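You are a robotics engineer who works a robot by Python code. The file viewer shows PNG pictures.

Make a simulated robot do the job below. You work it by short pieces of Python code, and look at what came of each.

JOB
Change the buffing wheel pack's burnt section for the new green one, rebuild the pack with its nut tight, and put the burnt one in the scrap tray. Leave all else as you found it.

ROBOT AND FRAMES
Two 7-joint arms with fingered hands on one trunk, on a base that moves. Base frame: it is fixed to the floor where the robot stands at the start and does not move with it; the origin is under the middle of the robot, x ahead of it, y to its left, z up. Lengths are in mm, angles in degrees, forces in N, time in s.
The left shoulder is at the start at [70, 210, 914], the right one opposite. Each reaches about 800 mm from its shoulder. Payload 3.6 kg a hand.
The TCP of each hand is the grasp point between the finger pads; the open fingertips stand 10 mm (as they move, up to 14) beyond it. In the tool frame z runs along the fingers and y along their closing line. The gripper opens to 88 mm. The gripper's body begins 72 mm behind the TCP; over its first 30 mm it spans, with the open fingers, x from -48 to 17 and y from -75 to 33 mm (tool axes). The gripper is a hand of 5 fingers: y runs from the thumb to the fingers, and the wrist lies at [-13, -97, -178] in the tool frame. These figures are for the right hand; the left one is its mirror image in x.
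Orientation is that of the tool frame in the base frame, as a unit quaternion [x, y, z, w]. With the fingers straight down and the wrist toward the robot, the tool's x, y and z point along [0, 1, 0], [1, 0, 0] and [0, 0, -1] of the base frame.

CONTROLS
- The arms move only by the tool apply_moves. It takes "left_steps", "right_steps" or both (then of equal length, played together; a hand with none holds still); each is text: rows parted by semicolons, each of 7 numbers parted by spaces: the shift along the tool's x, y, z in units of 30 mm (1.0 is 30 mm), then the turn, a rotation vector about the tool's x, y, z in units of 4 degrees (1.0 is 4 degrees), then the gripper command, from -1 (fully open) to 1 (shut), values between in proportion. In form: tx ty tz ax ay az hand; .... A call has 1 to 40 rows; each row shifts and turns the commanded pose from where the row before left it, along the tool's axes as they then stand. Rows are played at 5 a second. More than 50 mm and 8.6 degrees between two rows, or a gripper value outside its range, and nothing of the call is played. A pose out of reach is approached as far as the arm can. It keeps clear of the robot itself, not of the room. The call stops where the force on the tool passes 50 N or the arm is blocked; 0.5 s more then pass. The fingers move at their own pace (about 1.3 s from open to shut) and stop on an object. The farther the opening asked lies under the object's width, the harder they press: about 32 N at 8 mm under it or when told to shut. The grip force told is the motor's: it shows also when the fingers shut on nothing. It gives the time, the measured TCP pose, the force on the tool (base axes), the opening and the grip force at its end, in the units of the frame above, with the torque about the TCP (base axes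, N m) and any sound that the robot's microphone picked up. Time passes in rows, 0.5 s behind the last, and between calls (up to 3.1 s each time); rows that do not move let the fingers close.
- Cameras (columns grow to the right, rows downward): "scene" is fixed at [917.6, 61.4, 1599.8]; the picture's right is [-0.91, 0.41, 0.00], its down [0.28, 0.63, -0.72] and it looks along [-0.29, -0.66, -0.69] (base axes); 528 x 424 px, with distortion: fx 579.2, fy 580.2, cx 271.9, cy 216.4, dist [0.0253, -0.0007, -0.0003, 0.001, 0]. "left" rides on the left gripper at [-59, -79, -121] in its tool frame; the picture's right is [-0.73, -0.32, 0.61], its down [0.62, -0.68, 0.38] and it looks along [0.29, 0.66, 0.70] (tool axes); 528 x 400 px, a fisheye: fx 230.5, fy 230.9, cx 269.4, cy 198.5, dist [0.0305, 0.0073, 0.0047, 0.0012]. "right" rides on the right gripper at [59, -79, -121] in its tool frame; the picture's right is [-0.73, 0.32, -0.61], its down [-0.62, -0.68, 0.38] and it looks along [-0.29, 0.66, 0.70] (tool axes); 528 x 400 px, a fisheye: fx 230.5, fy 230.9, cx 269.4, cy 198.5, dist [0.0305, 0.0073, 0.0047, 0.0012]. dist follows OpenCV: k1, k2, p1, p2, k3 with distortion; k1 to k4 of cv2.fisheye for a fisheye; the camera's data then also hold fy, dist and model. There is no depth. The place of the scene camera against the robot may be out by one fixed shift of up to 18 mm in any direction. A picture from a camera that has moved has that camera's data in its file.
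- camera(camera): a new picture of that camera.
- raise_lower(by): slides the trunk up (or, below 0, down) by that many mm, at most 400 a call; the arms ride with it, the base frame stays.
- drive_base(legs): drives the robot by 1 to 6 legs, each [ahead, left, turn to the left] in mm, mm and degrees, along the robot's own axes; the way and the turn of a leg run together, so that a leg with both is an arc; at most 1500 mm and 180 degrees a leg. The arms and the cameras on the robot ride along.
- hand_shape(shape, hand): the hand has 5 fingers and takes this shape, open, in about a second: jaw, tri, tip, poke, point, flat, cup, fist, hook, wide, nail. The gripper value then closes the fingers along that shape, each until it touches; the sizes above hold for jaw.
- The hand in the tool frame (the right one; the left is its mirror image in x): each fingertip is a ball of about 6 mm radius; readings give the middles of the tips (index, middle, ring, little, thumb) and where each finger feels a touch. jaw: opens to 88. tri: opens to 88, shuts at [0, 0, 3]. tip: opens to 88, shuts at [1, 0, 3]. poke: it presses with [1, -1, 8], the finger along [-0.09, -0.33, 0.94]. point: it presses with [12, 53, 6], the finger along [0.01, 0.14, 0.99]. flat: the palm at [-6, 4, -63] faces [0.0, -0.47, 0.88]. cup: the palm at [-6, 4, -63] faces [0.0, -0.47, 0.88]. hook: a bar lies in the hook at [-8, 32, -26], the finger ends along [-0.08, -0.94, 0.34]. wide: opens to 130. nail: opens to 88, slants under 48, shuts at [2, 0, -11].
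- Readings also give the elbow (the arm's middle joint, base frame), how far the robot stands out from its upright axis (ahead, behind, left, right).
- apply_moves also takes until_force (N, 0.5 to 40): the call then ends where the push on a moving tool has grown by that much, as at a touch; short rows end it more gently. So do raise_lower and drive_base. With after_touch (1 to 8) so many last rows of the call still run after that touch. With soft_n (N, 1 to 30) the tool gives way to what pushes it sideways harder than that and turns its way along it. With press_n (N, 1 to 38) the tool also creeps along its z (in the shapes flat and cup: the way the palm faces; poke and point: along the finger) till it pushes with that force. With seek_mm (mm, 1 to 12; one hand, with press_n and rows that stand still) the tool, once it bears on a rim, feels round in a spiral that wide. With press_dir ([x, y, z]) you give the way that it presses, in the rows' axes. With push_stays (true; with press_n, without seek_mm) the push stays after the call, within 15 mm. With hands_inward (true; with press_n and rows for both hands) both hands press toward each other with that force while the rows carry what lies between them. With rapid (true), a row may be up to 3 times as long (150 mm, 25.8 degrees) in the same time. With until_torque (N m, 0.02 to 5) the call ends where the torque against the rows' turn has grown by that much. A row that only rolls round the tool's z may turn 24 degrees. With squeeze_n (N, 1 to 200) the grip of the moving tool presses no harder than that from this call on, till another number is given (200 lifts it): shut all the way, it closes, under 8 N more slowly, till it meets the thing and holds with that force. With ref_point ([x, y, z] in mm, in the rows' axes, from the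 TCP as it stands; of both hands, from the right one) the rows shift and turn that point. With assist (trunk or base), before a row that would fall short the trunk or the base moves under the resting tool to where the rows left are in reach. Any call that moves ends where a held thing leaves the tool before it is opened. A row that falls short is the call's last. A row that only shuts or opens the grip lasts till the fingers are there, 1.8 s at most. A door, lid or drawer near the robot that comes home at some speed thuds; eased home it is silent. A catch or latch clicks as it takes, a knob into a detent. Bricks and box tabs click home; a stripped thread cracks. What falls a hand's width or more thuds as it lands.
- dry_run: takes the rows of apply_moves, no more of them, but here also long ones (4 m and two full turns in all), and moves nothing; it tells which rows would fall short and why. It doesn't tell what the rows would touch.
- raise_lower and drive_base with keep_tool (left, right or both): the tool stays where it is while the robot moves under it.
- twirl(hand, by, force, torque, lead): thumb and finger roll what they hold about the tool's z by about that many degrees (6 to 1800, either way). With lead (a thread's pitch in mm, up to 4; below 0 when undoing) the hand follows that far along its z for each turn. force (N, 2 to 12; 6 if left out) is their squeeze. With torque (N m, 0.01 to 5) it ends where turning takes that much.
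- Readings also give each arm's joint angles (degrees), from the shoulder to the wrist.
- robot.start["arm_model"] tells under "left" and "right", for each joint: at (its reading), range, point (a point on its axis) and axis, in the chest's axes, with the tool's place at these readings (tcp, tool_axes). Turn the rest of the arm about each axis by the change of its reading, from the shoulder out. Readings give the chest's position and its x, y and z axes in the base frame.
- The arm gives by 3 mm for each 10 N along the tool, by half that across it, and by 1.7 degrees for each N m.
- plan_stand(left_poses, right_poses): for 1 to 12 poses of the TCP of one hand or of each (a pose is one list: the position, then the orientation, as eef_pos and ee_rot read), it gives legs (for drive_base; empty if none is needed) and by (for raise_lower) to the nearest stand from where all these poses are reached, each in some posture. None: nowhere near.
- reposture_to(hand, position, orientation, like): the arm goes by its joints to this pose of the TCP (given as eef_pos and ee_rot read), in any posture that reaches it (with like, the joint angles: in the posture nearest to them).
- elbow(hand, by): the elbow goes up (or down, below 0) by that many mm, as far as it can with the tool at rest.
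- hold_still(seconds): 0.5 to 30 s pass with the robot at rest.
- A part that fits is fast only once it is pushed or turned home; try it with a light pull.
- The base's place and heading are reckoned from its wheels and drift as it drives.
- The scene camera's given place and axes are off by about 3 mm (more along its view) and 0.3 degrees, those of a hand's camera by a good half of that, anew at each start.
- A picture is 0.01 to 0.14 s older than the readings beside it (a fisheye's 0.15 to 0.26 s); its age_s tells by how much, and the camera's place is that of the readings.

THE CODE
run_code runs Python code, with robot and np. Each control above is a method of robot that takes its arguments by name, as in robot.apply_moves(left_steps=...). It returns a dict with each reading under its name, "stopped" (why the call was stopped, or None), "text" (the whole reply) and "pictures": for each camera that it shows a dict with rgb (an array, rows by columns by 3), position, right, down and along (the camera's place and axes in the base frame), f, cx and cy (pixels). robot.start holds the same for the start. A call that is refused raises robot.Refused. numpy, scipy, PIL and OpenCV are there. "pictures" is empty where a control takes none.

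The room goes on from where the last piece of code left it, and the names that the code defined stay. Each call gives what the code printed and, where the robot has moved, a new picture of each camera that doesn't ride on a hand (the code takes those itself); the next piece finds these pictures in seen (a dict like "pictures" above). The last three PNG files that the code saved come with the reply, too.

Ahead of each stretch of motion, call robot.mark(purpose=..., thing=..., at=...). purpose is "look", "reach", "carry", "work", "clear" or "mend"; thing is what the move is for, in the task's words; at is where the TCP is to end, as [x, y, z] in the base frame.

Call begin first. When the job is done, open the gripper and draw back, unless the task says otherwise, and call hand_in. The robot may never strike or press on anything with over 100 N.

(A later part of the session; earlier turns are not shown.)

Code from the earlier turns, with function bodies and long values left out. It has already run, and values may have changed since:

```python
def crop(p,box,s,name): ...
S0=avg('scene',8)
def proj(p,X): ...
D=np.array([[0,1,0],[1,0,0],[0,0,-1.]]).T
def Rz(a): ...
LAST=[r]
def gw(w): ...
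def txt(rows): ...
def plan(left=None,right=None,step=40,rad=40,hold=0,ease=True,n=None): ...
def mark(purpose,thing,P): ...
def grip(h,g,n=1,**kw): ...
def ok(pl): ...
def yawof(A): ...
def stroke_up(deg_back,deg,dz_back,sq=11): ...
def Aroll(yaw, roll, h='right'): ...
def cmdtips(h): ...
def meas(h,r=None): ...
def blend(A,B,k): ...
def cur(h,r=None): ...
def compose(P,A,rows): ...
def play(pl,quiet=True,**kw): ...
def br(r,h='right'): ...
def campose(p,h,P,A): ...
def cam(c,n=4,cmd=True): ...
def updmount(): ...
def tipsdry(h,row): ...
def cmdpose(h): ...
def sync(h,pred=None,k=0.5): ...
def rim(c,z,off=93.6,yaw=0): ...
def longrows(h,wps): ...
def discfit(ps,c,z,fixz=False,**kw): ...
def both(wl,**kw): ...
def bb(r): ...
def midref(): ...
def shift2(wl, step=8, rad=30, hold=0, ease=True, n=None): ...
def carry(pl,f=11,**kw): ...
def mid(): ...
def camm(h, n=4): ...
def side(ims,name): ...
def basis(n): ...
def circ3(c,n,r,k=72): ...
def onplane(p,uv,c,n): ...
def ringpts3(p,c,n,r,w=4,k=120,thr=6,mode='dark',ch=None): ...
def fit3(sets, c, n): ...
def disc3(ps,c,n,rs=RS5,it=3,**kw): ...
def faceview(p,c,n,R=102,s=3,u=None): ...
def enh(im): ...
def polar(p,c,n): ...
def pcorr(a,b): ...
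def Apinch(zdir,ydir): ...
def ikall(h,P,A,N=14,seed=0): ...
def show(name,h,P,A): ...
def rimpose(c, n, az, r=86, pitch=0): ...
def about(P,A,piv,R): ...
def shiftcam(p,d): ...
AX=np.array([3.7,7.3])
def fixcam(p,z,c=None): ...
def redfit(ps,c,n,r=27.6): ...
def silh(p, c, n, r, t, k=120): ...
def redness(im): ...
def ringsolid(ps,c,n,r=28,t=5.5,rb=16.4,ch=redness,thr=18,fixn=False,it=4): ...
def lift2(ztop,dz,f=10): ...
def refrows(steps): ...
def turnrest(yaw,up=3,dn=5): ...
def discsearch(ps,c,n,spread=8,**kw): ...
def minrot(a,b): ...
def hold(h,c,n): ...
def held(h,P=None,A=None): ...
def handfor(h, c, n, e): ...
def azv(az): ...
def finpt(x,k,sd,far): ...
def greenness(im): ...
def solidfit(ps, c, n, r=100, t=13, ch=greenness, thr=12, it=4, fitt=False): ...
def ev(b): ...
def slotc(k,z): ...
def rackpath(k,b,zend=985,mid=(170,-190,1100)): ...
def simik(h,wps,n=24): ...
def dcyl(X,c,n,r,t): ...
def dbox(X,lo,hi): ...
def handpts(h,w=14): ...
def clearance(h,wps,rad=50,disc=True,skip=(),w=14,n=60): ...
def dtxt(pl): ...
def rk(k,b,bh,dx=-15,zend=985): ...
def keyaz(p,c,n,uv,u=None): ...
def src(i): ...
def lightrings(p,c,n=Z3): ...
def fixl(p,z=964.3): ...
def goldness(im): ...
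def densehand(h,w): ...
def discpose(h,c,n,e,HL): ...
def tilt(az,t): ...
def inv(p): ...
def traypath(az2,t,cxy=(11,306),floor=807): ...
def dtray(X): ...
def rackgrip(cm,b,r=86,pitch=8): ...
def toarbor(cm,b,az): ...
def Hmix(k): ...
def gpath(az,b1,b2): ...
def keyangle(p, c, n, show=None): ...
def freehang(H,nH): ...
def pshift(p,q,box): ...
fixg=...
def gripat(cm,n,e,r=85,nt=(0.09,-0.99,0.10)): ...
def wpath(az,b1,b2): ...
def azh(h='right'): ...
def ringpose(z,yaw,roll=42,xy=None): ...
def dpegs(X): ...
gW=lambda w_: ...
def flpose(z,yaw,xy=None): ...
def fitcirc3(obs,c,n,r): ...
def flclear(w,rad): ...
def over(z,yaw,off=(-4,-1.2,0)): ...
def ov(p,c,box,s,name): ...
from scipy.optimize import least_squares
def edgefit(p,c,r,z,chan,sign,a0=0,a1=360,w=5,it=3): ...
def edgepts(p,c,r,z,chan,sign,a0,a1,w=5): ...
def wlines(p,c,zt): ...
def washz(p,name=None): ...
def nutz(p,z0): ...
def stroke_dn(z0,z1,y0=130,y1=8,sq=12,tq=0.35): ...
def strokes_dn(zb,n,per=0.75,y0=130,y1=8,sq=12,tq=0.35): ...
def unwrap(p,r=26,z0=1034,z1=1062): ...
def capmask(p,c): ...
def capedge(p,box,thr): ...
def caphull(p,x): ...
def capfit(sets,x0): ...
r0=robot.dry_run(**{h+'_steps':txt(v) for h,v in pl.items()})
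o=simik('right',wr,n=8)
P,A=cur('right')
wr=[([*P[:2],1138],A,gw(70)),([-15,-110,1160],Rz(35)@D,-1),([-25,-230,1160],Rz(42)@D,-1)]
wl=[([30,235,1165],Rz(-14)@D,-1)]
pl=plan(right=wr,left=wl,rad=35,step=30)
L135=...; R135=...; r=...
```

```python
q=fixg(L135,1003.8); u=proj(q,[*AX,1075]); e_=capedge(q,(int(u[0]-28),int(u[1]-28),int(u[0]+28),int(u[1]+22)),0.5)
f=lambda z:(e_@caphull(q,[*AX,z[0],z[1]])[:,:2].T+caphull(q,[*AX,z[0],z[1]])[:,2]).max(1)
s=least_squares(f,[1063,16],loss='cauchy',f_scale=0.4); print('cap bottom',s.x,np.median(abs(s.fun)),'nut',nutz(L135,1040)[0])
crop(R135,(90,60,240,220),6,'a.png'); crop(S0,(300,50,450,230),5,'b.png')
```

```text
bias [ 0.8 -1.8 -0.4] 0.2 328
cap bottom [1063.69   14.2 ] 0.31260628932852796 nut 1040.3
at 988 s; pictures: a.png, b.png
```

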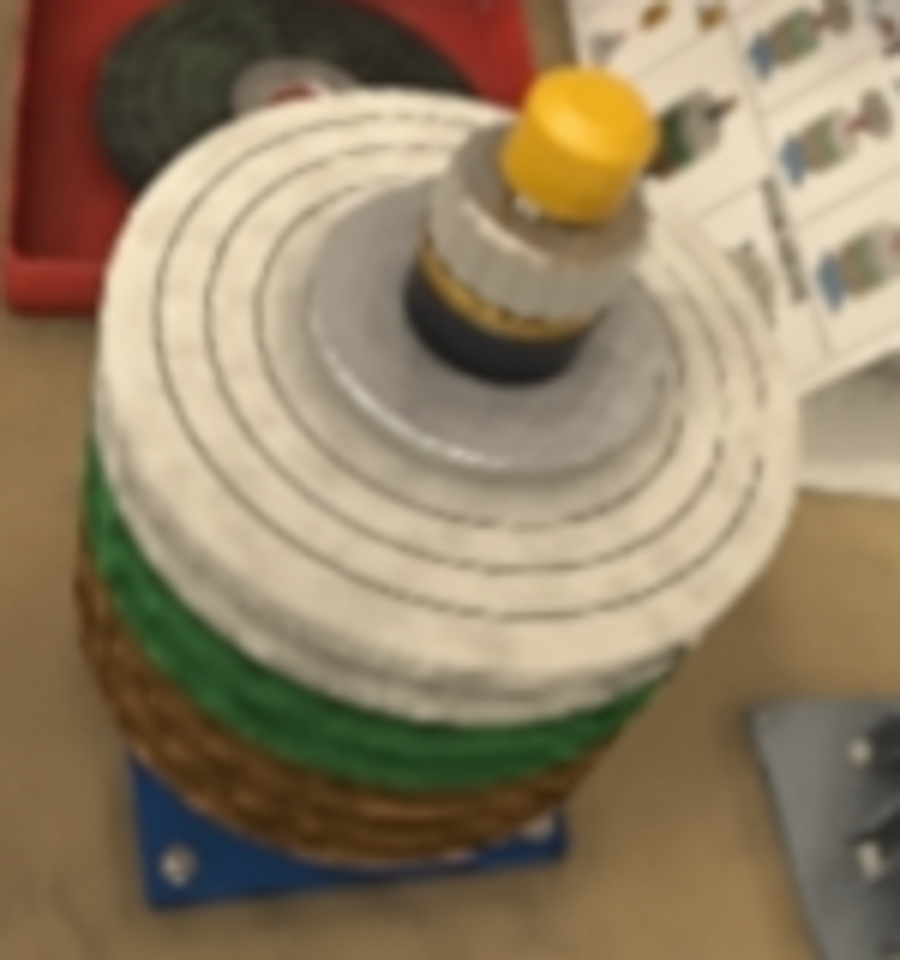

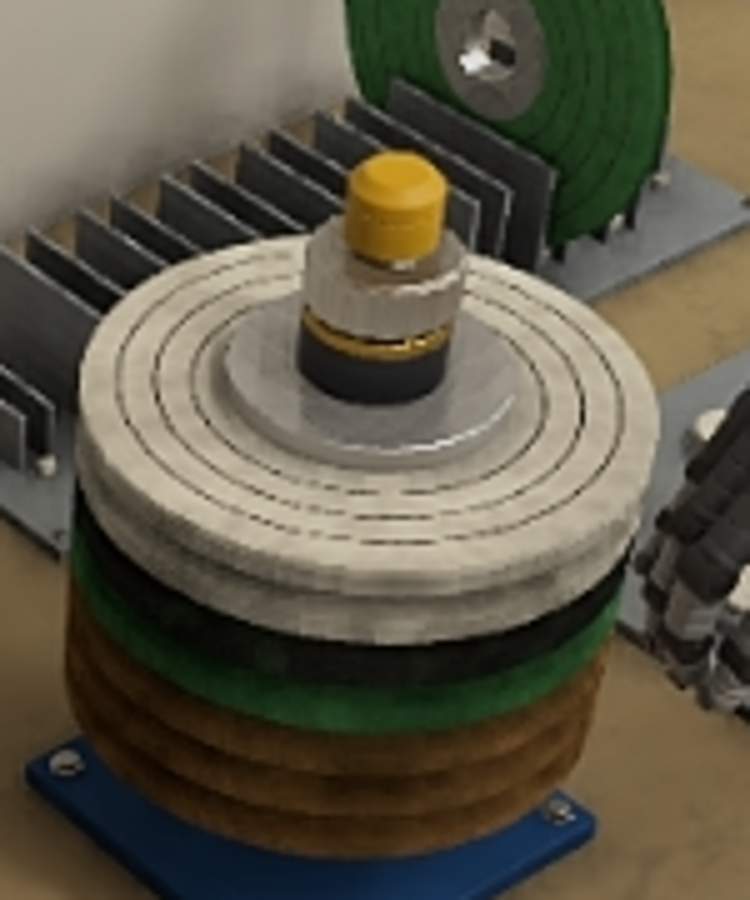

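Request:
hand_in()

```text
Handed in.
```

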